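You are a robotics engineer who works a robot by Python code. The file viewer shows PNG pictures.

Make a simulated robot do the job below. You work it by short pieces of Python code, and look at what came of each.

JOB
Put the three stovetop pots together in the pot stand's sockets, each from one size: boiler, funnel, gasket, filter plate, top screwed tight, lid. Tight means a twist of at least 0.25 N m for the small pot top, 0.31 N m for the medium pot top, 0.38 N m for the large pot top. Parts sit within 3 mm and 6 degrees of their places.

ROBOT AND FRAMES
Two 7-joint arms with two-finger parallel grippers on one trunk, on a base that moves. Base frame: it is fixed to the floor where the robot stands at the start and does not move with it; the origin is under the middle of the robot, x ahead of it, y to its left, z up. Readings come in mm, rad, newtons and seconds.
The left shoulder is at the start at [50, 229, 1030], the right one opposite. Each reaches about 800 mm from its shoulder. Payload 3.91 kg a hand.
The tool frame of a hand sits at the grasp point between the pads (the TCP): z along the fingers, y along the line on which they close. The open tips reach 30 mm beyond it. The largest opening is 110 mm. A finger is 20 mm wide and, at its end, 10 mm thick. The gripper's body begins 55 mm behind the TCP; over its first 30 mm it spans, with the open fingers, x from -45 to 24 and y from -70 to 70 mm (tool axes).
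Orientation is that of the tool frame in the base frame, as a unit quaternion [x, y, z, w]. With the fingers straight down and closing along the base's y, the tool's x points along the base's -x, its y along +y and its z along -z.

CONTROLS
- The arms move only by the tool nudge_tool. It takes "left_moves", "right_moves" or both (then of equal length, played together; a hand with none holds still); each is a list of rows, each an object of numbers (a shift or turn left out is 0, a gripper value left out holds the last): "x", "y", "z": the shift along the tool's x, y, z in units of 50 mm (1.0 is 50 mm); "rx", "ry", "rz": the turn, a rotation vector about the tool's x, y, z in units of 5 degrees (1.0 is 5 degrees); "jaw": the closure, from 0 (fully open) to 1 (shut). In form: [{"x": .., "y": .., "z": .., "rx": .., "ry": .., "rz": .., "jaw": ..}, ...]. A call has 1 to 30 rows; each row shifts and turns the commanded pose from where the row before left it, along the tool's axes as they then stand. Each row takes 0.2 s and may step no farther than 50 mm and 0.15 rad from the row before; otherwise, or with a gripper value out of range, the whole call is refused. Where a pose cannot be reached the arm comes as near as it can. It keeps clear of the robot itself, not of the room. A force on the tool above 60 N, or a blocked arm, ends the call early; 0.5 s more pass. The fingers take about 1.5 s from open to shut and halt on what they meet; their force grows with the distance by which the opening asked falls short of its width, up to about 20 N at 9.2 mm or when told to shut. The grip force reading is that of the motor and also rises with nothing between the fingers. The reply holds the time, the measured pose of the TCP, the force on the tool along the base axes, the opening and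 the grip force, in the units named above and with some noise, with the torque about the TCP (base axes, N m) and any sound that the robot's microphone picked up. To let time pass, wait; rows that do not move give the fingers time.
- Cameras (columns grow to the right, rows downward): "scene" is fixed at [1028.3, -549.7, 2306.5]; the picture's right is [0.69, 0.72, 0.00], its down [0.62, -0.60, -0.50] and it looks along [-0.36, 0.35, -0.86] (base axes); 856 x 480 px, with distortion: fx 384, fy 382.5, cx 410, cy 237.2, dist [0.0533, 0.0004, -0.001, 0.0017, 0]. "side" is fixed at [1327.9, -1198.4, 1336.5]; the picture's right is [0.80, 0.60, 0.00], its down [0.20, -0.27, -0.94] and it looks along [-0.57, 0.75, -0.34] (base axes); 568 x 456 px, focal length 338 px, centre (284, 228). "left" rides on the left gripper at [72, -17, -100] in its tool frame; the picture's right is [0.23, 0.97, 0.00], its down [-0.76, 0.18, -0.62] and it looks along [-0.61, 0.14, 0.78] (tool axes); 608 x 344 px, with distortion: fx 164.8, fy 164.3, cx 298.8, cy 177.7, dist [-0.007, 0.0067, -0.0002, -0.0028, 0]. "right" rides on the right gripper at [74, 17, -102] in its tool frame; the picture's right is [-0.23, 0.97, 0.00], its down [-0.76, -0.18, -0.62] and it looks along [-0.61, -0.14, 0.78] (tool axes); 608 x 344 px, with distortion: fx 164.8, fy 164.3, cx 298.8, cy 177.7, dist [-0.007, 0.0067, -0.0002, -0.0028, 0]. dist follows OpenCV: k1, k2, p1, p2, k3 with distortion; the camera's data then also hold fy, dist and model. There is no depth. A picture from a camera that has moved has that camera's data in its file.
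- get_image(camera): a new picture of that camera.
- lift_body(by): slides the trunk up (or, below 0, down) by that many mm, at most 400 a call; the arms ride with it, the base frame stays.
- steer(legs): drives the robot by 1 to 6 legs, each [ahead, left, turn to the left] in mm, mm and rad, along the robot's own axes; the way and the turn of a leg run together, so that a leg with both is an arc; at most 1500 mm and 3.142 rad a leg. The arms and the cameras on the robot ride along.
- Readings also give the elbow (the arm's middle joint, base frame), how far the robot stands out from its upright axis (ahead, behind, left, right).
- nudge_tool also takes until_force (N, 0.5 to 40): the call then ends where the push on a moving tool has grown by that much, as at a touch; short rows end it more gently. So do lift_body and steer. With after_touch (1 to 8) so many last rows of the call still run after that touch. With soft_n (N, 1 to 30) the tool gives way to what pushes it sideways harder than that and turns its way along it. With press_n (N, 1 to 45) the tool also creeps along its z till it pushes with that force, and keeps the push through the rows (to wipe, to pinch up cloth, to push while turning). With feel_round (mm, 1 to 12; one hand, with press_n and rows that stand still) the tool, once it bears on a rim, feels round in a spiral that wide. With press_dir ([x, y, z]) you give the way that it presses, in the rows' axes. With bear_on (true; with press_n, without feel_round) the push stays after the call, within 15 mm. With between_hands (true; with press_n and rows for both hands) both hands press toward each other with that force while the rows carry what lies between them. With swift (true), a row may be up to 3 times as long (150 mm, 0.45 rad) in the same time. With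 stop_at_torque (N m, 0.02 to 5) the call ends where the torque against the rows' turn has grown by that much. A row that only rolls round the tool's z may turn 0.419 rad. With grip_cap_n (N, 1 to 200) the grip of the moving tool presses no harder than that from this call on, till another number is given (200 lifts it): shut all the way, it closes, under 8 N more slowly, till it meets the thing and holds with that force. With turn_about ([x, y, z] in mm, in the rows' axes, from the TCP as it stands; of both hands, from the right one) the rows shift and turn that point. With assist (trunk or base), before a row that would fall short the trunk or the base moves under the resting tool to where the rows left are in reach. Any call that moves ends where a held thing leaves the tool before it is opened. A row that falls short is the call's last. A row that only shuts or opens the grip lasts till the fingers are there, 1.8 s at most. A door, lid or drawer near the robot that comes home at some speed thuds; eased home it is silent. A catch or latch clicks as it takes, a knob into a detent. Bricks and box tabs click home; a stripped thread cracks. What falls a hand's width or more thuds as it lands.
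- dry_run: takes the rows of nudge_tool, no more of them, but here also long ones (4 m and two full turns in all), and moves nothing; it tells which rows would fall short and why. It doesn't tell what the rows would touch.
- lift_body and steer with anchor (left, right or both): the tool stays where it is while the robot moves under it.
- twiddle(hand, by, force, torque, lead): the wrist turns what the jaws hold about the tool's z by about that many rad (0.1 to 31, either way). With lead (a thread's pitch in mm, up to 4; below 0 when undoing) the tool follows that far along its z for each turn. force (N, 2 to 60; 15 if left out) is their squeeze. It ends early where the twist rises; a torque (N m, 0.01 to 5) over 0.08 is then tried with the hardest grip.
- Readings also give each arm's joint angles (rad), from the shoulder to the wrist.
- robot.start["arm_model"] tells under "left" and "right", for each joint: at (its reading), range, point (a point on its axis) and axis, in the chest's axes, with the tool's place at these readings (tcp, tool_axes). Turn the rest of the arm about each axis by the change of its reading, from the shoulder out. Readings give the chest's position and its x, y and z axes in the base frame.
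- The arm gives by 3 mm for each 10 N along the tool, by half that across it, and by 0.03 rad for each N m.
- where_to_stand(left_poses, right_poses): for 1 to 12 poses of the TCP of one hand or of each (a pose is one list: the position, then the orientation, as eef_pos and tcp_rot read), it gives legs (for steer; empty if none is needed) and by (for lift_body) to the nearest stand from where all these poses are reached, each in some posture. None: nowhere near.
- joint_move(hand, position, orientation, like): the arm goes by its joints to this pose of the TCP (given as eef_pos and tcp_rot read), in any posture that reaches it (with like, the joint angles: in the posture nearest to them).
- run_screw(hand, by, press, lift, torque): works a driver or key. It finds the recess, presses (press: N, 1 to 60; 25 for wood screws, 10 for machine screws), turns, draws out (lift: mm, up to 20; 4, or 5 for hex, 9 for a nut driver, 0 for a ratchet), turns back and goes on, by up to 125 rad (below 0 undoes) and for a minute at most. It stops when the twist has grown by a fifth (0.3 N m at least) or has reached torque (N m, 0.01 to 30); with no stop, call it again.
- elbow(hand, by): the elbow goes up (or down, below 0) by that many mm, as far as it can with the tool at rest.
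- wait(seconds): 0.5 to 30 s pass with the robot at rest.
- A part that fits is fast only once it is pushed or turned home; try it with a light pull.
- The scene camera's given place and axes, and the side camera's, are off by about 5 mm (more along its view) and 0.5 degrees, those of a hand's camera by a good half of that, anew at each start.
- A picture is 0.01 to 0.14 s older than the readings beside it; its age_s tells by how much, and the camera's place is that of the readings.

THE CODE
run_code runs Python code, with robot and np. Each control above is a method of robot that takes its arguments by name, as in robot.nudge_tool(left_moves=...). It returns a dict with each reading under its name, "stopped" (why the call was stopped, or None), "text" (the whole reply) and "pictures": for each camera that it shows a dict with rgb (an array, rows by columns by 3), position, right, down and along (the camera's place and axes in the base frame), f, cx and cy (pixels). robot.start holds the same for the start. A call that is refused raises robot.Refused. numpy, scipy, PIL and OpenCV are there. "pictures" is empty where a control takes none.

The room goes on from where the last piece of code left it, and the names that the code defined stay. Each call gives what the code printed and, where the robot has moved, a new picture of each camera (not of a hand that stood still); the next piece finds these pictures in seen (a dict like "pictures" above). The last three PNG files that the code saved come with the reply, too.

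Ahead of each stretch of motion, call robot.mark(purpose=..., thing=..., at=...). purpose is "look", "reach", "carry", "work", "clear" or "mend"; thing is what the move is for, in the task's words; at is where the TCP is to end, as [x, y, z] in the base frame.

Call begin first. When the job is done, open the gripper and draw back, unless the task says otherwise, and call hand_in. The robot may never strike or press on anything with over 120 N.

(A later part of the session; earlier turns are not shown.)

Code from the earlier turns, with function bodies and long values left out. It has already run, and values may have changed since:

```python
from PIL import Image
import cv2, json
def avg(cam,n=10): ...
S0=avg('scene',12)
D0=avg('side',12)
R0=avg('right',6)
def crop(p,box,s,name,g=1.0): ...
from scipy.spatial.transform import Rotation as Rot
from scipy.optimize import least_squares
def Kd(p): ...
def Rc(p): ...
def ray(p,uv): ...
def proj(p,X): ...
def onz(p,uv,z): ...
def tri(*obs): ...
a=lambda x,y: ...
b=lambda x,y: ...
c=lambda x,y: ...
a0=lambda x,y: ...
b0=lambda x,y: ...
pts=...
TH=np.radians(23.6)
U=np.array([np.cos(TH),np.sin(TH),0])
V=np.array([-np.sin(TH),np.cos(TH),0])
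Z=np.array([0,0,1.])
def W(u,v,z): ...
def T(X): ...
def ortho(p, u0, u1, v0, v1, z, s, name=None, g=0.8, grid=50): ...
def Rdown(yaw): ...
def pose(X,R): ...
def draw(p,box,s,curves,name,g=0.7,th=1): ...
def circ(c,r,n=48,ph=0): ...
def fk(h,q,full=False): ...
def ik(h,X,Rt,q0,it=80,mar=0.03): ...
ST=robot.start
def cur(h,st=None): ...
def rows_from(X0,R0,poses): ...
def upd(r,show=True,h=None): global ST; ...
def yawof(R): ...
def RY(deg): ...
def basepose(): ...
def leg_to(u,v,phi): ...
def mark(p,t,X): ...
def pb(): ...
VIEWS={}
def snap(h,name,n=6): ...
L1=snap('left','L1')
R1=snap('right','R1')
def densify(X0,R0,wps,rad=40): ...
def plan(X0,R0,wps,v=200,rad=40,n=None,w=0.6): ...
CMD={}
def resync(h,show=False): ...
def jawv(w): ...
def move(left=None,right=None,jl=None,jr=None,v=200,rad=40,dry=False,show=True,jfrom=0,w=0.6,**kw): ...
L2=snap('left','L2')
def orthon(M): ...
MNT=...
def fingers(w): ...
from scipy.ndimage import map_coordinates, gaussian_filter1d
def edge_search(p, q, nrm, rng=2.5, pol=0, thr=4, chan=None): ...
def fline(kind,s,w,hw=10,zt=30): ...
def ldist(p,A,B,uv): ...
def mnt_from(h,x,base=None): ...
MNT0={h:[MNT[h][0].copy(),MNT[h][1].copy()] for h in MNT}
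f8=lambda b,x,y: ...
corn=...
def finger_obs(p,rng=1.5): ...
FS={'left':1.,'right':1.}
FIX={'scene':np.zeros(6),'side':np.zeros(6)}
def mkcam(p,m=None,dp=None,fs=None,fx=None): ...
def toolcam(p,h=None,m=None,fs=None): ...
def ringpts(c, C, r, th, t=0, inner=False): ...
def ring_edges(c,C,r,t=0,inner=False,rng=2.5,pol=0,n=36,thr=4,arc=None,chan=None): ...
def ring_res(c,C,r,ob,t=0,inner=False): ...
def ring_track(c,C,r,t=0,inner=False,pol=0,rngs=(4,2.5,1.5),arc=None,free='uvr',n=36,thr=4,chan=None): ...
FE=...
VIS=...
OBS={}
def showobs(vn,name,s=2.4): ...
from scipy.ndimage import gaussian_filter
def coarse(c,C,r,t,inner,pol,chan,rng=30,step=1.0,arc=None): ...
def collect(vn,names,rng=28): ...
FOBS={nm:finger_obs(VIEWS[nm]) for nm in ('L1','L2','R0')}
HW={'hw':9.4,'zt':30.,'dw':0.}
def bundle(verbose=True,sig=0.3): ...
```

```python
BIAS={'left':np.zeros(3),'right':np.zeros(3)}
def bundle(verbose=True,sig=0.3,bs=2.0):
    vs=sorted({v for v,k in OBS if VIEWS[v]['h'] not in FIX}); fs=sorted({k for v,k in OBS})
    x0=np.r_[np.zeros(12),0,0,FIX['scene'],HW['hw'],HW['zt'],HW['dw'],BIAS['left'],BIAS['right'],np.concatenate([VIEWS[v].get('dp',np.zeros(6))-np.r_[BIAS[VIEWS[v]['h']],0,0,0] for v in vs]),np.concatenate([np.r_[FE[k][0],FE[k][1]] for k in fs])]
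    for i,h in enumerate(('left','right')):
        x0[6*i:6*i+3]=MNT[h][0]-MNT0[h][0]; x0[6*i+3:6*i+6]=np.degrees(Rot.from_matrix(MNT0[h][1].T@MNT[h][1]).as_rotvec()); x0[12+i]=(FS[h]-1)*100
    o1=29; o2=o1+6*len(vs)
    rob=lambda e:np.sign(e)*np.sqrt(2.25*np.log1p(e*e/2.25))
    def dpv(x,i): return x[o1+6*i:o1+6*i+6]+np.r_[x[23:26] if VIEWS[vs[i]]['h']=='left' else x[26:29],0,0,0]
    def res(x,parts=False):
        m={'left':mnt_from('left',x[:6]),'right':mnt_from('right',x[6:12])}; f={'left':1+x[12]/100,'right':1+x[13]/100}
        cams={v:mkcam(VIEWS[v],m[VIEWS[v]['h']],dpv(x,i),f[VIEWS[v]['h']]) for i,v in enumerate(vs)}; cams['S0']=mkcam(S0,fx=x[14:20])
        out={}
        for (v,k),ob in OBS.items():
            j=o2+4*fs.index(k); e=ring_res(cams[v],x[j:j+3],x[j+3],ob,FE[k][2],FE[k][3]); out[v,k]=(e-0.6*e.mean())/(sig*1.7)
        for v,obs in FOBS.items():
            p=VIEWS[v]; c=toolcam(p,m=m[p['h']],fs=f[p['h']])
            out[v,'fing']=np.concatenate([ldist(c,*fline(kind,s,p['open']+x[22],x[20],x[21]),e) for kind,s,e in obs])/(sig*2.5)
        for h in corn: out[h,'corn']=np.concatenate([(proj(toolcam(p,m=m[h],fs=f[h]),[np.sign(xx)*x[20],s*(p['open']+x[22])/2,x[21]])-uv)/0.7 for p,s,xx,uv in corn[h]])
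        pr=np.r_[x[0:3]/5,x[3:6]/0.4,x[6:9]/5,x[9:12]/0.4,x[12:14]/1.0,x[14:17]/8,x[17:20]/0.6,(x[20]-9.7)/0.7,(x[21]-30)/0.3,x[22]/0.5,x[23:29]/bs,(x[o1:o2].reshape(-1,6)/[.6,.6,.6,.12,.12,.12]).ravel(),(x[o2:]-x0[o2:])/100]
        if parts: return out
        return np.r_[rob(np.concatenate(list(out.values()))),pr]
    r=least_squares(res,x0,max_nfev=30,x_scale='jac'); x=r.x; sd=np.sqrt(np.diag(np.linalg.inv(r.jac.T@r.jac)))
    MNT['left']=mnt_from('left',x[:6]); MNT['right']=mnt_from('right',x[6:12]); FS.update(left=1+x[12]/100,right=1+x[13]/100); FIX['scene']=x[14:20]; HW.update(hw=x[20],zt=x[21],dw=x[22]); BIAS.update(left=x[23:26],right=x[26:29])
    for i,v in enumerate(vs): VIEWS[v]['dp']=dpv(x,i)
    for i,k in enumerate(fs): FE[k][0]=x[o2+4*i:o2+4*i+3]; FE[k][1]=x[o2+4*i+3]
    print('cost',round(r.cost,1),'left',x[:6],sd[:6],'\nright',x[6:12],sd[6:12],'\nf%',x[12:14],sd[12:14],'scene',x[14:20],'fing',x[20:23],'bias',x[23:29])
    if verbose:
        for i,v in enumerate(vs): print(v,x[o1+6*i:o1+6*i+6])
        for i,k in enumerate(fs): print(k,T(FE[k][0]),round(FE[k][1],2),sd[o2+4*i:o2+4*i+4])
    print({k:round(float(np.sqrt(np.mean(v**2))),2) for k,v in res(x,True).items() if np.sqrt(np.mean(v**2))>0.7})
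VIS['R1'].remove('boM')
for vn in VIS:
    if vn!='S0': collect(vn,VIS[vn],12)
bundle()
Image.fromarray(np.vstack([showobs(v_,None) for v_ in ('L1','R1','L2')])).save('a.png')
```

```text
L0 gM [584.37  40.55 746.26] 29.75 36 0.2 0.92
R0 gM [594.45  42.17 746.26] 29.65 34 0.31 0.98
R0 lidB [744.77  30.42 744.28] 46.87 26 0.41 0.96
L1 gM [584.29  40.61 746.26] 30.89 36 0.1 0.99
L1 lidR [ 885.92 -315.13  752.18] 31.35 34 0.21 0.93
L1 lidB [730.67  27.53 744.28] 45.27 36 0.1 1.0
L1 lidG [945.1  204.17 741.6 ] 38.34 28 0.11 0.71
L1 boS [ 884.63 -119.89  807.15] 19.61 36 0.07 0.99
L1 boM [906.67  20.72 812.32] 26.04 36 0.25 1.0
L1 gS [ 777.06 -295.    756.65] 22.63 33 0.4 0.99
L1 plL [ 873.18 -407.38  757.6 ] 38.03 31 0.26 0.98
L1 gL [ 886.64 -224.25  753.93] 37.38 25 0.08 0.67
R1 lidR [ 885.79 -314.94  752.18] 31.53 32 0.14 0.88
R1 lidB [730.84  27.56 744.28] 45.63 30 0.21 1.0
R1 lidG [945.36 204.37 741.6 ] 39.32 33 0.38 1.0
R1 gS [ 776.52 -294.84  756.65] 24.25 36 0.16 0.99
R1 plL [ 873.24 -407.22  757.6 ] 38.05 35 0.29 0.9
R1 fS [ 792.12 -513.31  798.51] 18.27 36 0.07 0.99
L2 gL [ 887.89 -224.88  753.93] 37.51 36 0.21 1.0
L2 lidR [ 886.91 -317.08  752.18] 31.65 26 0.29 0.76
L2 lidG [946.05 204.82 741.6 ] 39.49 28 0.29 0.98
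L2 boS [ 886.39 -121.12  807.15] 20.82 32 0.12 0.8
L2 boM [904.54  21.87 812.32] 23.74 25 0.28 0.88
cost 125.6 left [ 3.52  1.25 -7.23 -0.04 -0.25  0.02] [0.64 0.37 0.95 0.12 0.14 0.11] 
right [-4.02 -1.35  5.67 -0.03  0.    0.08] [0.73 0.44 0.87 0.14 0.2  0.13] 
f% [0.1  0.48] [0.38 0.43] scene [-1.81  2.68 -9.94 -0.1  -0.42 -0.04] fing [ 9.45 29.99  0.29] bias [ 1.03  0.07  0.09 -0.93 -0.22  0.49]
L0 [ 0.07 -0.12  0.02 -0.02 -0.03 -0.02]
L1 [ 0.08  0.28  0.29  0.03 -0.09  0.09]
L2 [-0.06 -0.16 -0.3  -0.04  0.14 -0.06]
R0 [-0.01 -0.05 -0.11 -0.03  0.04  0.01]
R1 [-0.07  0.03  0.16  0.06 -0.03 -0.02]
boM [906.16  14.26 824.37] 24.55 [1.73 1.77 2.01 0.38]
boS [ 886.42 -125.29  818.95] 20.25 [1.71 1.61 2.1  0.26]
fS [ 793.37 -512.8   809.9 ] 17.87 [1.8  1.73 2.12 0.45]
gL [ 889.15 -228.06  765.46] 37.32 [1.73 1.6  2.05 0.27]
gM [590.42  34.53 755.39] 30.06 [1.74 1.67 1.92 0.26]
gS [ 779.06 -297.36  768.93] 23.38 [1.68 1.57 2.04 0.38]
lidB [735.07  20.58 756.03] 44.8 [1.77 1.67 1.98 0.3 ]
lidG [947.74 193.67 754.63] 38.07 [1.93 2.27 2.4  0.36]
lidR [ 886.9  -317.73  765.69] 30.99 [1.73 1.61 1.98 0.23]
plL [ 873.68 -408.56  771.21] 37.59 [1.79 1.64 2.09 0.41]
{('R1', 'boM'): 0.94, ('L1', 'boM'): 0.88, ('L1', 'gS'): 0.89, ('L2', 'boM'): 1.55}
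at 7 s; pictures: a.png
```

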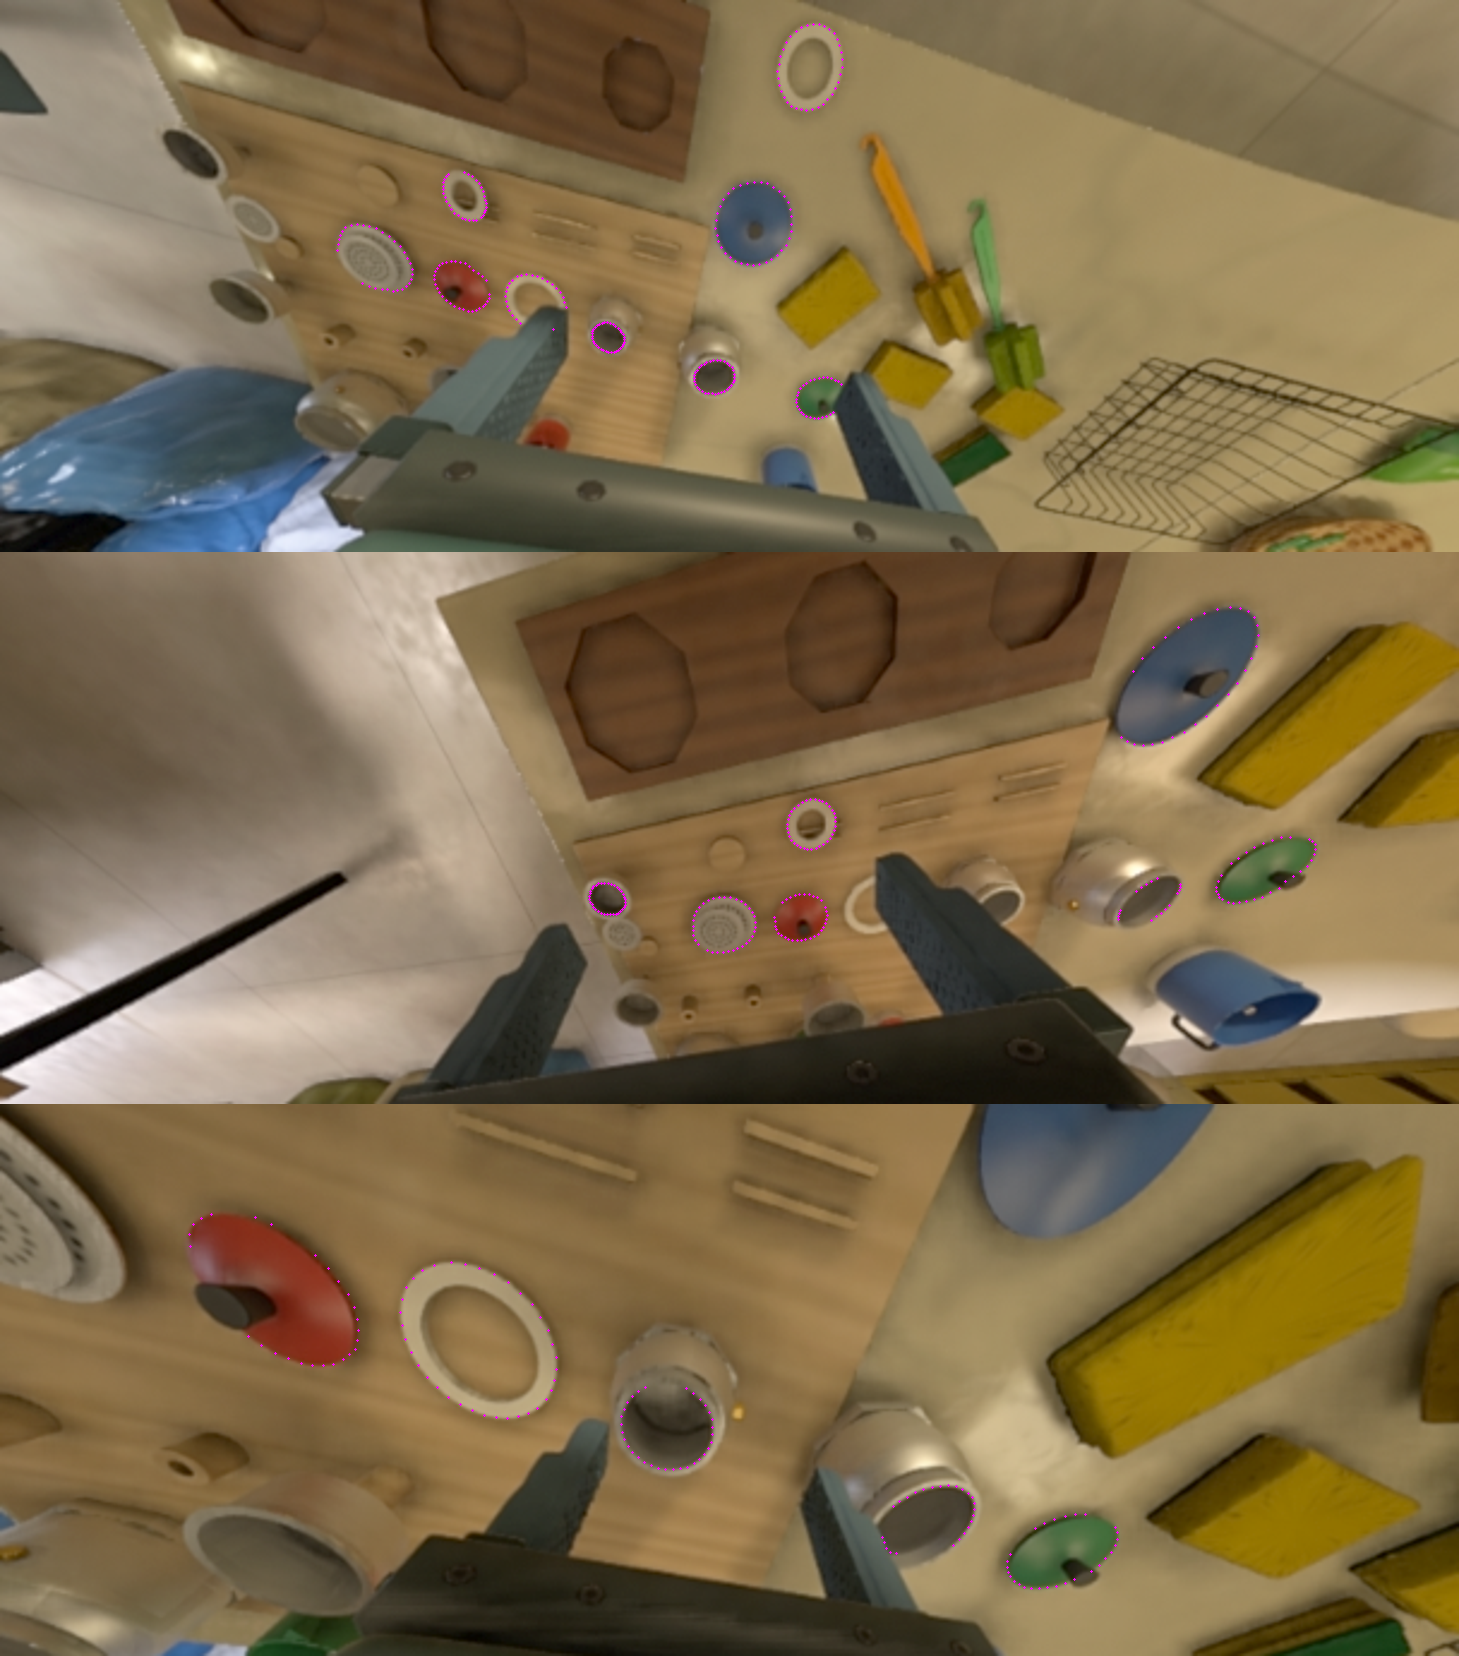

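```python
OBS.pop(('R1','boM'),None); FE['boM'][1]=26
import io,contextlib
with contextlib.redirect_stdout(io.StringIO()):
    for vn in VIS: collect(vn,VIS[vn],6)
bundle()
# side camera from points shared with the fit
cS=mkcam(S0)
kn={'gL':b(428,327),'gM':b0(204,230),'boS':b(420,148),'boM':b(432,52),'gS':b(189,354),'fS':b(234,474)}
def rs(x):
    c_=mkcam(D0,fx=x)
    e=[(proj(c_,FE[k][0])-uv)/0.4 for k,uv in kn.items()]
    e+=[tri((cS,u_),(c_,v_))[1][0]*0+ (proj(c_,tri((cS,u_),(c_,v_))[0])-v_)/0.3 for u_,v_ in pts.values()]
    return np.r_[np.concatenate(e),x[:3]/8,x[3:]/0.6]
r=least_squares(rs,np.zeros(6)); FIX['side']=r.x; print(r.x,r.fun[:12]); cD=mkcam(D0)
PT={k:T(tri((cS,u_),(cD,v_))[0]) for k,(u_,v_) in pts.items()}
for k in PT: print(k,PT[k])
ortho(mkcam(R1),540,730,-530,-30,775,2.8,'a.png',0.6,50); ortho(mkcam(L1),540,730,-330,-30,775,4,'b.png',0.6,50); ortho(mkcam(L2),836,936,-175,-75,768,9,'c.png',0.8,10);
```

```text
cost 119.1 left [ 3.71  1.34 -7.25 -0.08 -0.2   0.02] [0.65 0.37 0.97 0.12 0.15 0.11] 
right [-4.25 -1.32  5.7  -0.04 -0.07  0.07] [0.74 0.44 0.87 0.15 0.2  0.13] 
f% [0.17 0.36] [0.39 0.44] scene [-2.42  3.02 -9.46 -0.13 -0.44 -0.05] fing [ 9.44 29.99  0.3 ] bias [ 0.65  0.03  0.05 -0.5  -0.22  0.55]
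L0 [ 0.08 -0.09  0.03 -0.01 -0.03 -0.01]
L1 [-0.02  0.31  0.24  0.01 -0.08  0.09]
L2 [ 0.   -0.22 -0.27 -0.04  0.12 -0.06]
R0 [-0.01 -0.05 -0.11 -0.03  0.04  0.02]
R1 [-0.03  0.03  0.16  0.05 -0.01 -0.03]
boM [905.91  14.36 824.08] 24.41 [1.74 1.8  2.1  0.41]
boS [ 886.27 -125.3   818.77] 20.28 [1.71 1.61 2.11 0.26]
fS [ 793.17 -513.    810.21] 17.86 [1.8  1.74 2.13 0.45]
gL [ 889.04 -228.19  765.4 ] 37.36 [1.73 1.6  2.06 0.27]
gM [590.34  34.37 755.43] 30.0 [1.74 1.67 1.93 0.26]
gS [ 778.89 -297.57  768.99] 23.42 [1.69 1.57 2.05 0.37]
lidB [735.02  20.45 755.89] 44.81 [1.78 1.67 1.99 0.3 ]
lidG [947.76 193.4  754.44] 38.03 [1.93 2.29 2.41 0.36]
lidR [ 886.77 -317.93  765.71] 31.01 [1.73 1.61 2.   0.23]
plL [ 873.53 -408.75  771.17] 37.6 [1.79 1.64 2.11 0.41]
{('L1', 'boM'): 0.98, ('L1', 'gS'): 0.9, ('R1', 'lidG'): 0.73, ('L2', 'boM'): 1.19}
[ 2.75  0.05 -1.89  0.42  0.06 -0.18] [-0.46 -0.6  -0.5  -0.63 -0.4  -0.21  2.46  1.03 -0.15 -0.24 -0.59  0.55]
funS [ 793.08 -513.58  811.4 ]
funM [ 937.18 -530.1   822.46]
funL [ 991.5  -299.02  842.79]
plS [ 863.48 -534.84  761.95]
plM [ 880.5  -415.22  772.92]
gS [ 778.83 -298.56  768.99]
gL [ 889.26 -229.15  764.74]
gM [590.75  33.02 754.62]
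boilL [1105.93 -481.34  843.09]
boilS [ 886.04 -125.48  818.45]
boilM [903.39  12.52 826.53]
lidR knob [ 886.06 -318.68  794.51]
lidB knob [734.54  20.77 783.83]
lidG knob [946.44 190.59 782.29]
topG [1096.07 -318.92  842.52]
topR [1097.34 -208.89  827.75]
topB [1087.94  184.03  848.15]
post1 [ 992.1  -392.81  781.99]
post2 [ 990.84 -483.94  790.4 ]
board c1 [ 749.02 -549.03  759.34]
board c2 [1167.02 -544.17  754.44]
board c3 [749.73 -30.76 754.9 ]
stand c1 [ 578.83 -508.4   772.73]
stand c2 [ 707.25 -506.63  775.5 ]
stand c3 [580.5  -70.2  774.19]
stand c4 [708.74 -70.78 776.08]
table c [ 551.43 -572.11  747.28]
at 7 s; pictures: a.png, b.png, c.png
```

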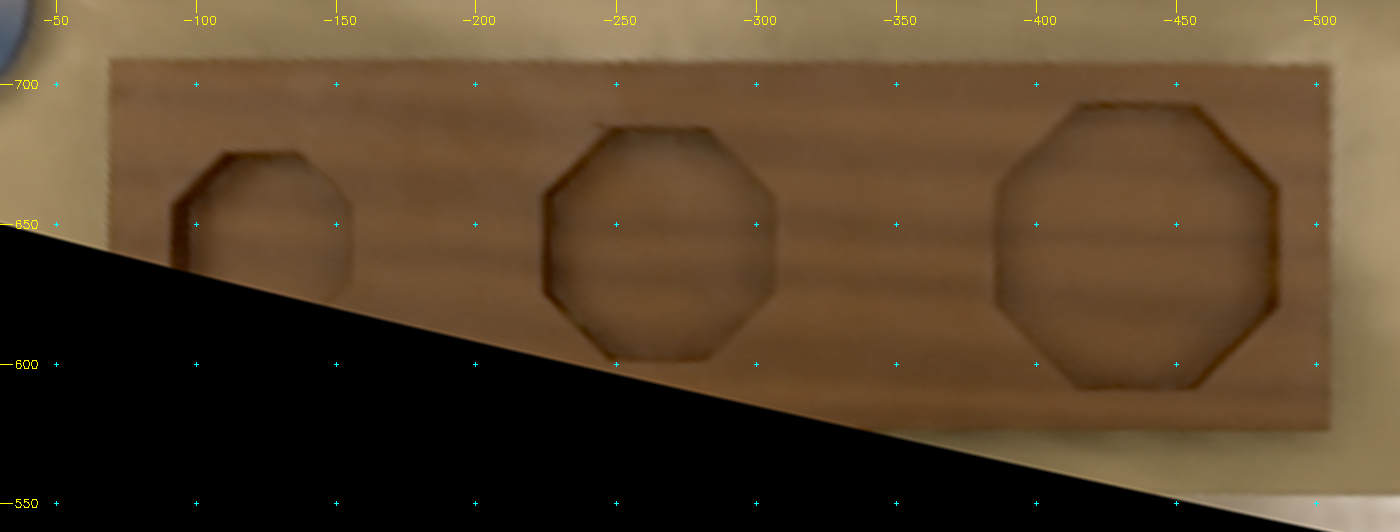

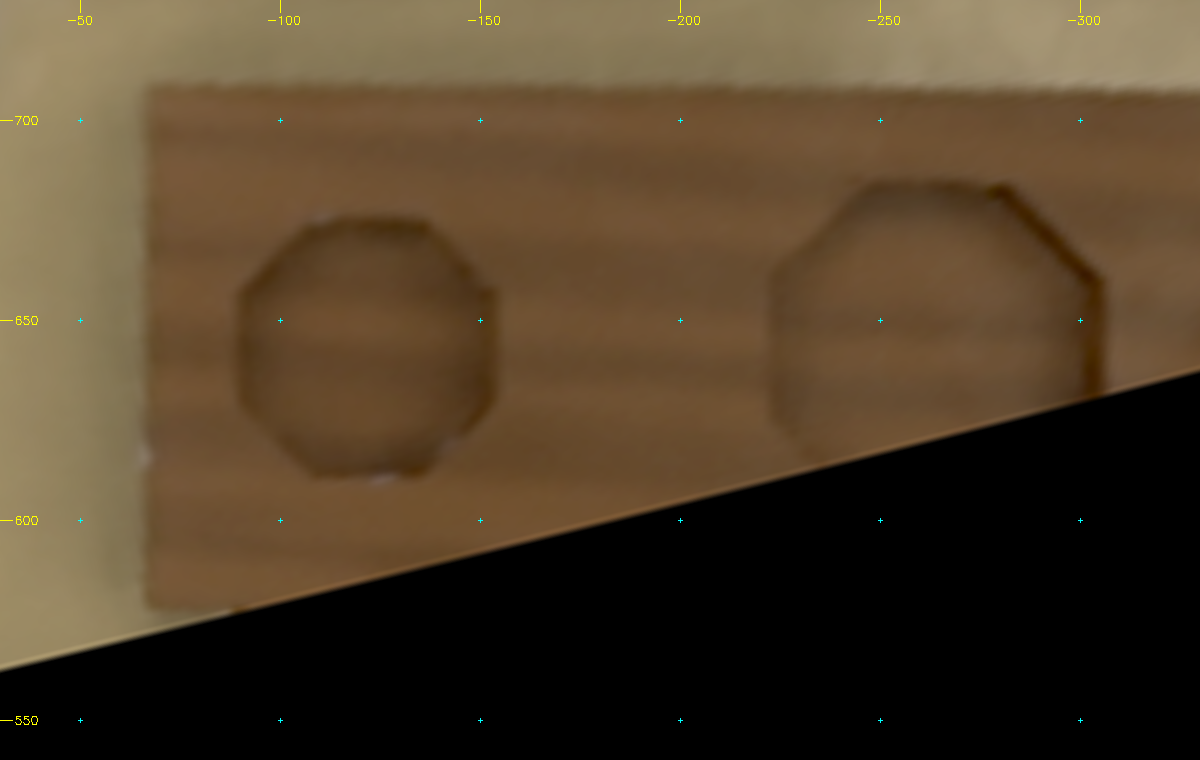

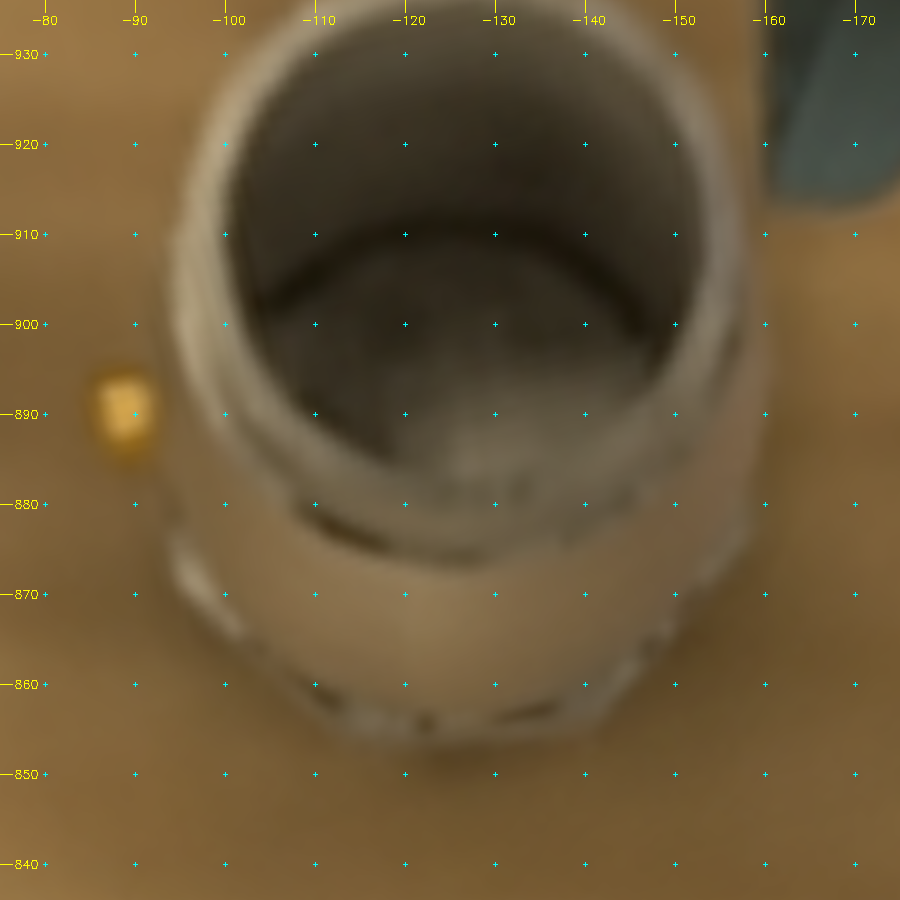

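```python
def snap(h,name,n=6):
    p=avg(h,n); X,R=cur(h); p.update(X=X,R=R,h=h,open=ST[h+'_opening'],cmd=CMD[h],dp=np.r_[BIAS[h],0,0,0]); VIEWS[name]=p; return p
L2['cmd']=CMD['left']
def tocmd(p,X): return p['cmd'][0]+np.array(X)-(p['X']+p['dp'][:3])
def grip(h,w=0,**kw):
    r=robot.nudge_tool(**{h+'_moves':[{'jaw':jawv(w)}]},**kw); return upd(r,True,h)
c2=mkcam(L2)
xo,ob,e=ring_track(c2,FE['boS'][0],24.3,0,False,-1,arc=(-100,100),chan=(0,0.2,0.8),rngs=(2,1.5)); print('outer',T(xo[:3]),xo[3],e)
xi,ob,e=ring_track(c2,FE['boS'][0],20.3,0,True,1,rngs=(2,1.5)); print('inner',T(xi[:3]),xi[3],e)
G=tocmd(L2,FE['boS'][0]+21*Z); print(T(G))
mark('reach','small boiler',G)
move(left=[(G+24*Z,RY(0),12),(G,RY(0))],jl=68,v=70)
L3=snap('left','L3',4)
grip('left',0)
L4=snap('left','L4',4)
def tdraw(p,curves,name,box=(200,70,400,215),s=6,g=0.7): return draw(toolcam(p),box,s,curves,name,g)
Image.fromarray(np.hstack([tdraw(p,[circ((0,0,21),20.3),circ((0,0,21),24.5)],None,(235,100,365,215)) for p in (L3,L4)])).save('a.png')
```

```text
outer [ 886.5  -125.13  818.77] 23.896523756564847 0.11646406070278348
inner [ 886.43 -125.31  818.77] 20.55522073639836 0.09258459522705936
[ 884.24 -125.99  839.7 ]
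t=8.6 stop=None
 left uvz=[ 885.38 -125.56  839.2 ] yaw=0.2 tilt=[-0.2   0.16] F=[ 0.43 -0.52 -0.1 ] M=[ 0.03 -0.03 -0.01] open=68.1 grip=0.0 q=[ 1.41  0.21 -1.72  1.08 -1.62  1.34 -2.25]
 left joints allow a turn about the tool's z of: [0.698, -5.236]
  err left [ 1.14  0.43 -0.5 ]
t=9.8 stop=None
 left uvz=[ 885.65 -125.46  839.1 ] yaw=0.2 tilt=[-0.09  0.14] F=[-0.6  -0.61  0.1 ] M=[0.   0.01 0.  ] open=0.0 grip=15.6 q=[ 1.41  0.21 -1.72  1.08 -1.62  1.34 -2.25]
 left joints allow a turn about the tool's z of: [0.698, -5.236]
at 10 s; pictures: scene, left, side, a.png
```

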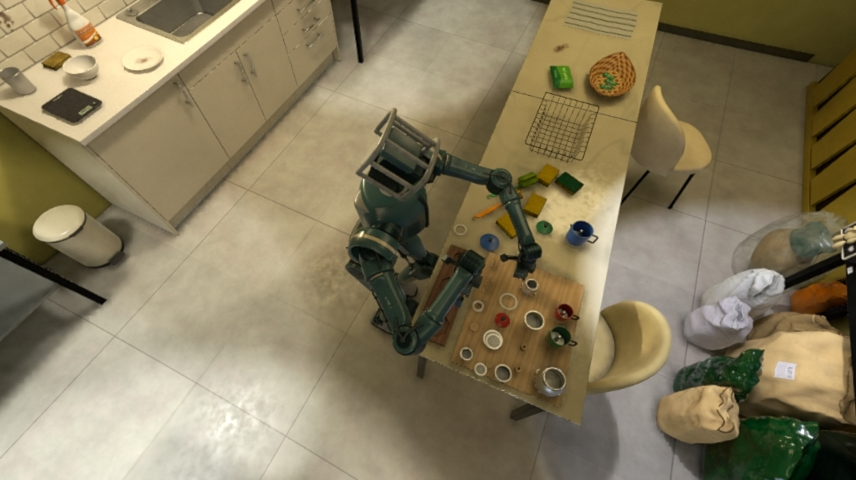

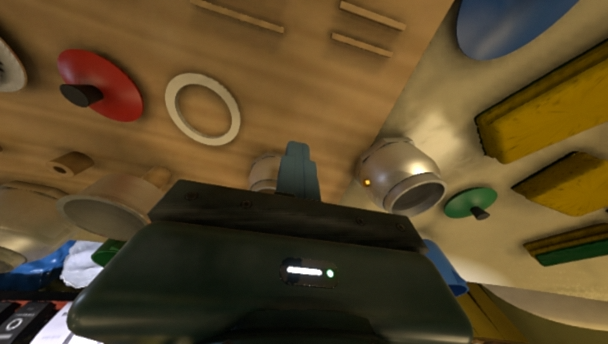

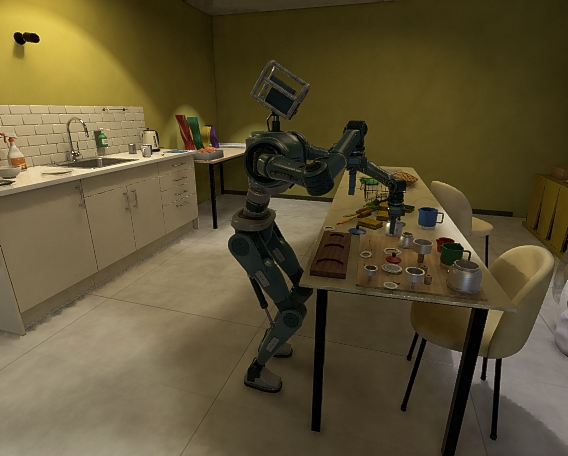

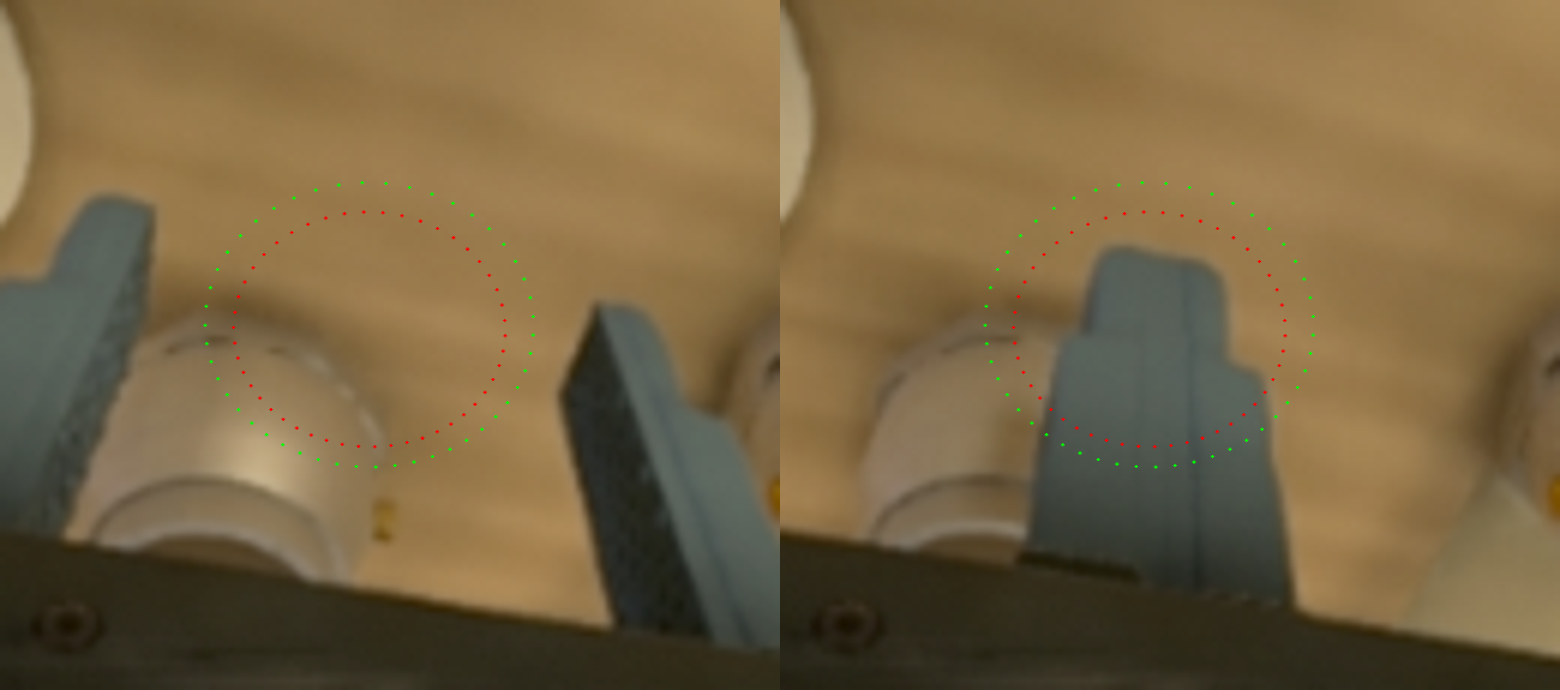

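```python
def fixed(n=6):
    s=avg('scene',n); s['h']='scene'; d=avg('side',n); d['h']='side'; return s,d
S1,D1=fixed()
c=mkcam(S1); C,sc=coarse(c,W(950,-140,818.8),19,0,True,1,None,30,1); x,ob,e=ring_track(c,C,19,0,True,1); print(T(x[:3]),x[3],e,sc)
BS=x[:3]
Image.fromarray(np.hstack([ortho(mkcam(s_),560,1230,-600,260,765,0.9,None,0.8,100) for s_ in (S0,S1)])).save('a.png')
crop(D1,(345,205,495,305),8,'b.png',0.8)
draw(mkcam(L3),(220,120,340,210),9,[circ(BS,20.4),circ(BS,24),circ(BS-13*Z,24),circ(BS-50*Z,33.9,8,TH+np.radians(22.5))],'c.png');
```

```text
[ 952.46 -142.16  818.8 ] 18.2089642540599 0.10166932694853964 0.9996650148240492
at 10 s; pictures: a.png, b.png, c.png
```

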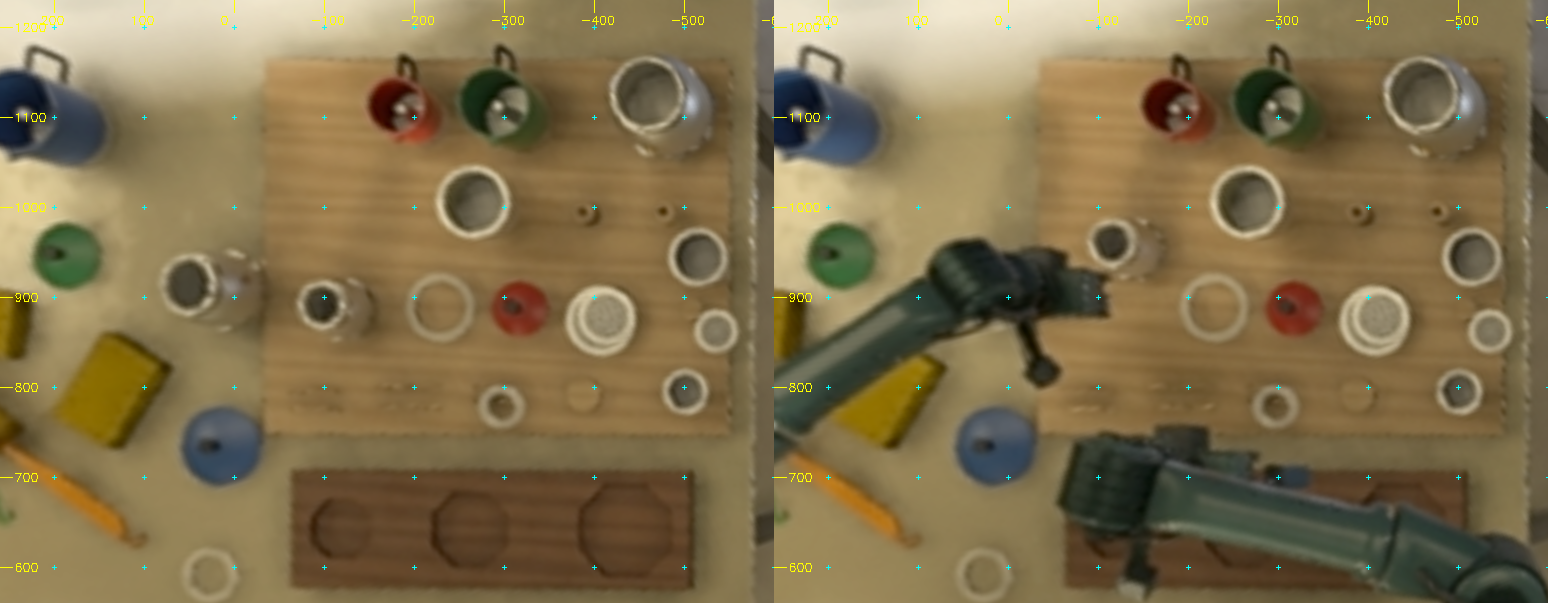

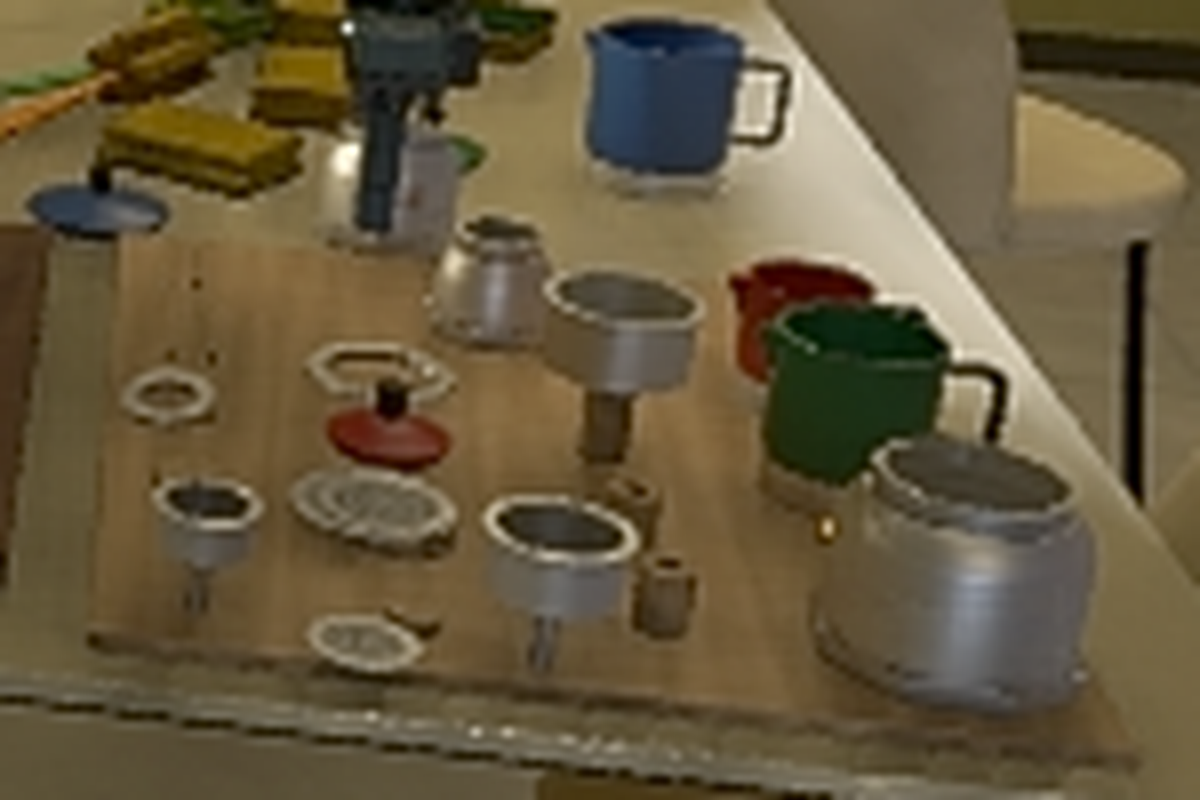

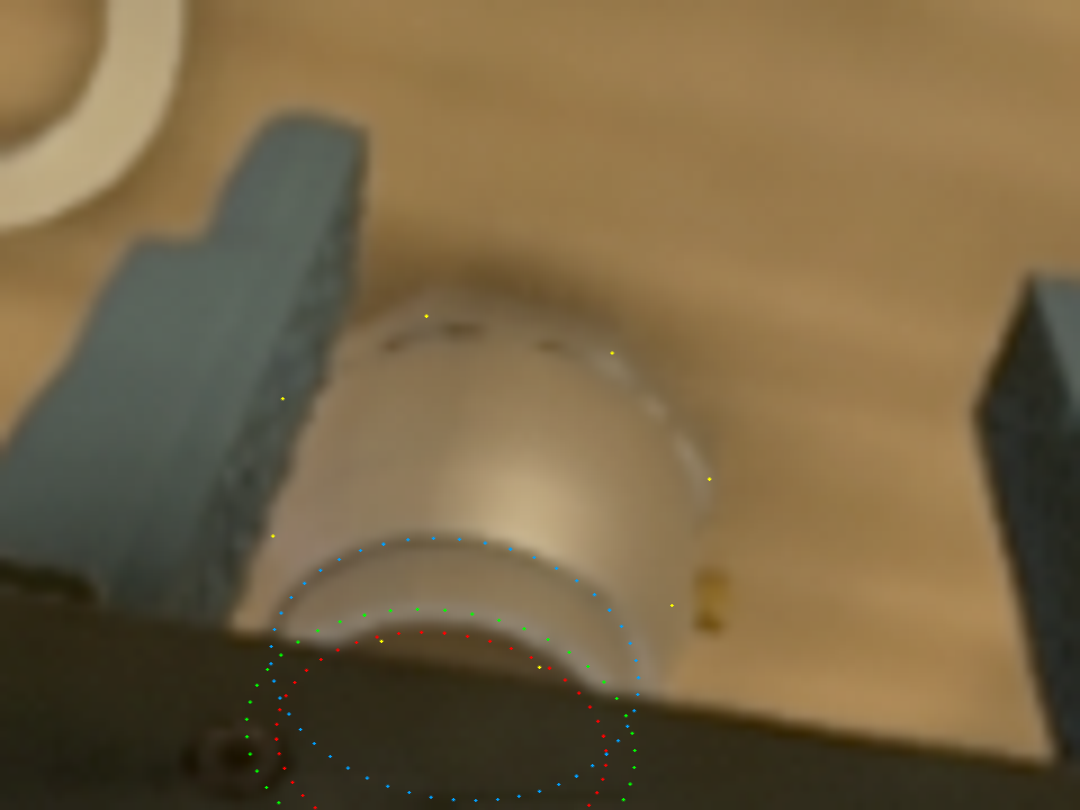

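```python
def stepto(u,v,phi,**kw):
    c0,h0=basepose(); A0=np.array(ST['chest axes']).T
    r=upd(robot.steer(legs=[leg_to(u,v,phi)],**kw)); pb()
    for h in ('left','right'):
        X,R=cur(h); x,Rf=fk(h,ST[h+'_joint angles']); A=np.array(ST['chest axes']).T
        dy=np.degrees(np.arctan2(A[1,0],A[0,0])-np.arctan2(A0[1,0],A0[0,0])); Rz=Rot.from_euler('z',dy,degrees=True)
        if not kw.get('anchor'):
            CMD[h]=(np.array(ST['chest position'])+Rz.apply(CMD[h][0]-c0),Rz*CMD[h][1])
        print('  err',h,T(X-CMD[h][0]),round(yawof(R)-yawof(CMD[h][1]),2))
    return r
mark('mend','small boiler',BS+40*Z)
X=CMD['left'][0]
move(left=[(X+24*Z,RY(0))],jl=72,v=50)
stepto(374,-186,0.2)
G=W(950.5,-142.6,858)
move(left=[(G,RY(0))],v=80)
L5=snap('left','L5'); c=mkcam(L5)
C,sc=coarse(c,BS,20.4,0,True,1,None,12,0.5)
xi,ob,e=ring_track(c,C,20.4,0,True,1,rngs=(2,1.5)); print('inner',T(xi[:3]),xi[3],e,sc)
xo,ob,e=ring_track(c,C,24,0,False,-1,arc=(-100,100),chan=(0,0.2,0.8),rngs=(2,1.5)); print('outer',T(xo[:3]),xo[3],e)
ortho(c,902,1002,-192,-92,762,8,'c.png',0.8,10);
```

```text
t=11.0 stop=None
 left uvz=[ 885.54 -125.2   864.2 ] yaw=0.2 tilt=[-0.11  0.02] F=[-0.61 -0.39  0.  ] M=[-0.   -0.05 -0.02] open=72.1 grip=0.0 q=[ 1.45  0.22 -1.7   1.11 -1.61  1.38 -2.24]
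 left joints allow a turn about the tool's z of: [0.698, -5.236]
  err left [1.3  0.79 0.5 ]
t=12.2 stop=None
 left uvz=[ 924.36 -126.77  864.  ] yaw=0.2 tilt=[-0.09  0.14] F=[ 0.41 -0.07  0.6 ] M=[-0.01  0.01  0.02] open=72.1 grip=0.1 q=[ 1.45  0.22 -1.7   1.11 -1.61  1.38 -2.24]
 right uvz=[ 743.26 -377.43 1080.  ] yaw=0.1 tilt=[0. 0.] F=[ 1.08 -0.03 -0.8 ] M=[0.01 0.01 0.  ] open=109.9 grip=0.0 q=[ 1.48  0.83 -1.04  2.08 -1.39  2.01 -1.86]
base [ 373.67 -185.3  1151.3 ] 0.06315693890299665
  err left [ 1.09 -1.3  -0.1 ] 0.28
  err right [ 1.11 -1.24 -0.65] -0.08
t=13.5 stop=None
 left uvz=[ 951.51 -144.31  858.1 ] yaw=0.2 tilt=[-0.09  0.14] F=[0.49 0.11 0.2 ] M=[ 0.01 -0.03  0.01] open=72.1 grip=0.1 q=[ 1.43  0.09 -1.69  0.87 -1.59  1.38 -2.35]
 left joints allow a turn about the tool's z of: [0.524, -5.236]
  err left [ 1.01 -1.71  0.1 ]
inner [ 952.48 -141.67  818.8 ] 20.441544651538393 0.1074709636240337 0.8415759715634977
outer [ 952.86 -141.57  818.8 ] 23.34565471665901 0.13049878034056472
at 13 s; pictures: scene, right, left, side, c.png
```

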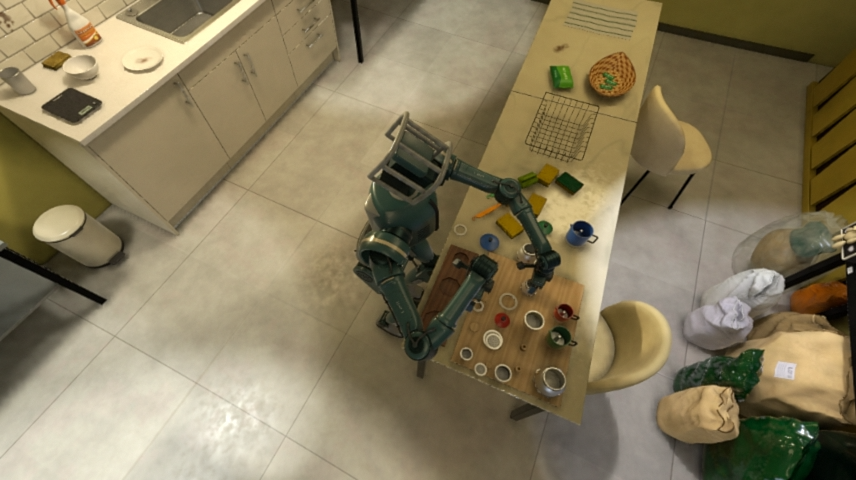

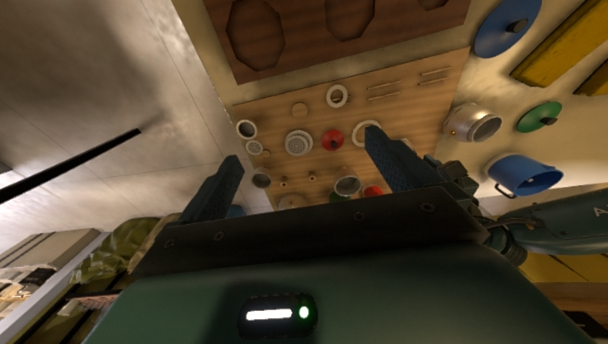

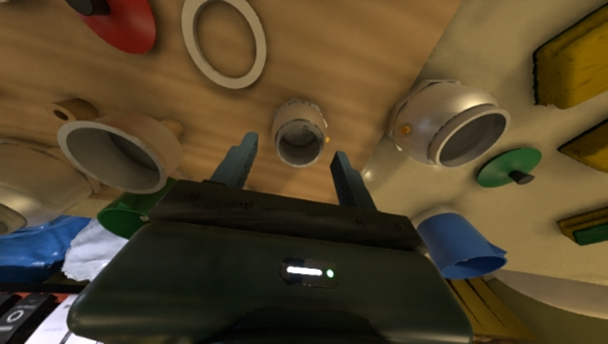

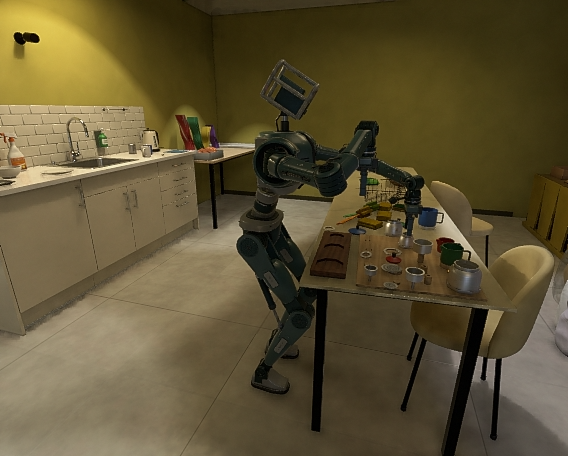

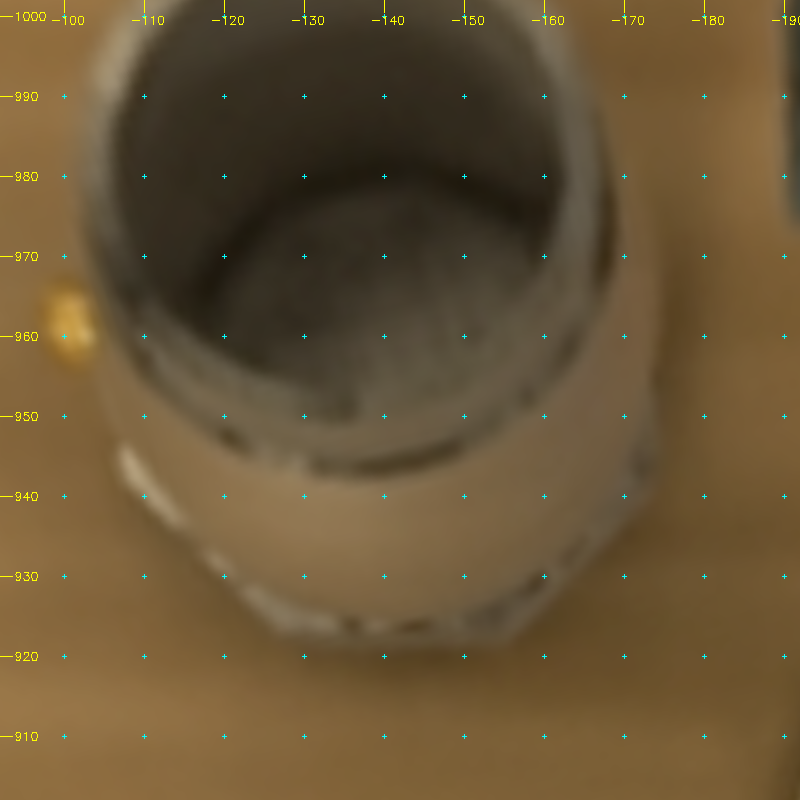

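```python
def intool(p,C,r,**kw):
    # ring fit, result given in the tool frame
    c=mkcam(p); x,ob,e=ring_track(c,C,r,**kw); R=Rot.from_rotvec(np.radians(p['dp'][3:]))*p['R']
    return R.inv().apply(x[:3]-p['X']-p['dp'][:3]),x[3],e,(0 if ob is None else len(ob[0]))
def tcp(p): return p['X']+p['dp'][:3]
G=tocmd(L5,xi[:3]+21*Z)
mark('reach','small boiler',G)
move(left=[(G+10*Z,RY(0),6),(G,RY(0))],jl=62,v=50)
L6=snap('left','L6',3)
t_,r_,e,n=intool(L6,tcp(L6)-21*Z,20.4,inner=True,pol=1,rngs=(2.5,1.5)); print(t_,r_,e,n)
if n>20 and np.hypot(*t_[:2])<2.5:
    grip('left',0)
    L7=snap('left','L7',4); print(intool(L7,tcp(L7)-21*Z,20.4,inner=True,pol=1,rngs=(2.5,1.5)),intool(L7,tcp(L7)-21*Z,20.4,inner=True,pol=1,rngs=(2.5,1.5),free='uvz'))
    Image.fromarray(np.hstack([tdraw(p,[circ((0,0,21),20.4),circ((0,0,21),23.8)],None,(235,90,365,205)) for p in (L6,L7)])).save('a.png')
```

```text
t=14.5 stop=None
 left uvz=[ 951.38 -140.1   838.2 ] yaw=0.2 tilt=[-0.11  0.02] F=[-0.64  0.28  0.2 ] M=[0.02 0.02 0.  ] open=62.5 grip=0.0 q=[ 1.4   0.08 -1.7   0.83 -1.6   1.35 -2.37]
 left joints allow a turn about the tool's z of: [0.524, -5.411]
  err left [ 0.52 -0.37 -1.45]
[ 0.51 -1.02 21.  ] 20.516769410586715 0.14067777189975741 33
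t=15.7 stop=None
 left uvz=[ 951.74 -141.02  840.8 ] yaw=0.1 tilt=[ 0.2  -0.16] F=[0.44 1.01 1.8 ] M=[-0.05  0.03  0.01] open=47.7 grip=19.8 q=[ 1.4   0.08 -1.7   0.84 -1.6   1.35 -2.37]
 left joints allow a turn about the tool's z of: [0.524, -5.411]
(array([ 1.34, -0.19, 21.  ]), np.float64(20.387370592211166), 0.14569800222635135, 30) (array([ 1.29, -0.18, 21.08]), np.float64(20.4), 0.14569819446770912, 30)
at 16 s; pictures: scene, left, side, a.png
```

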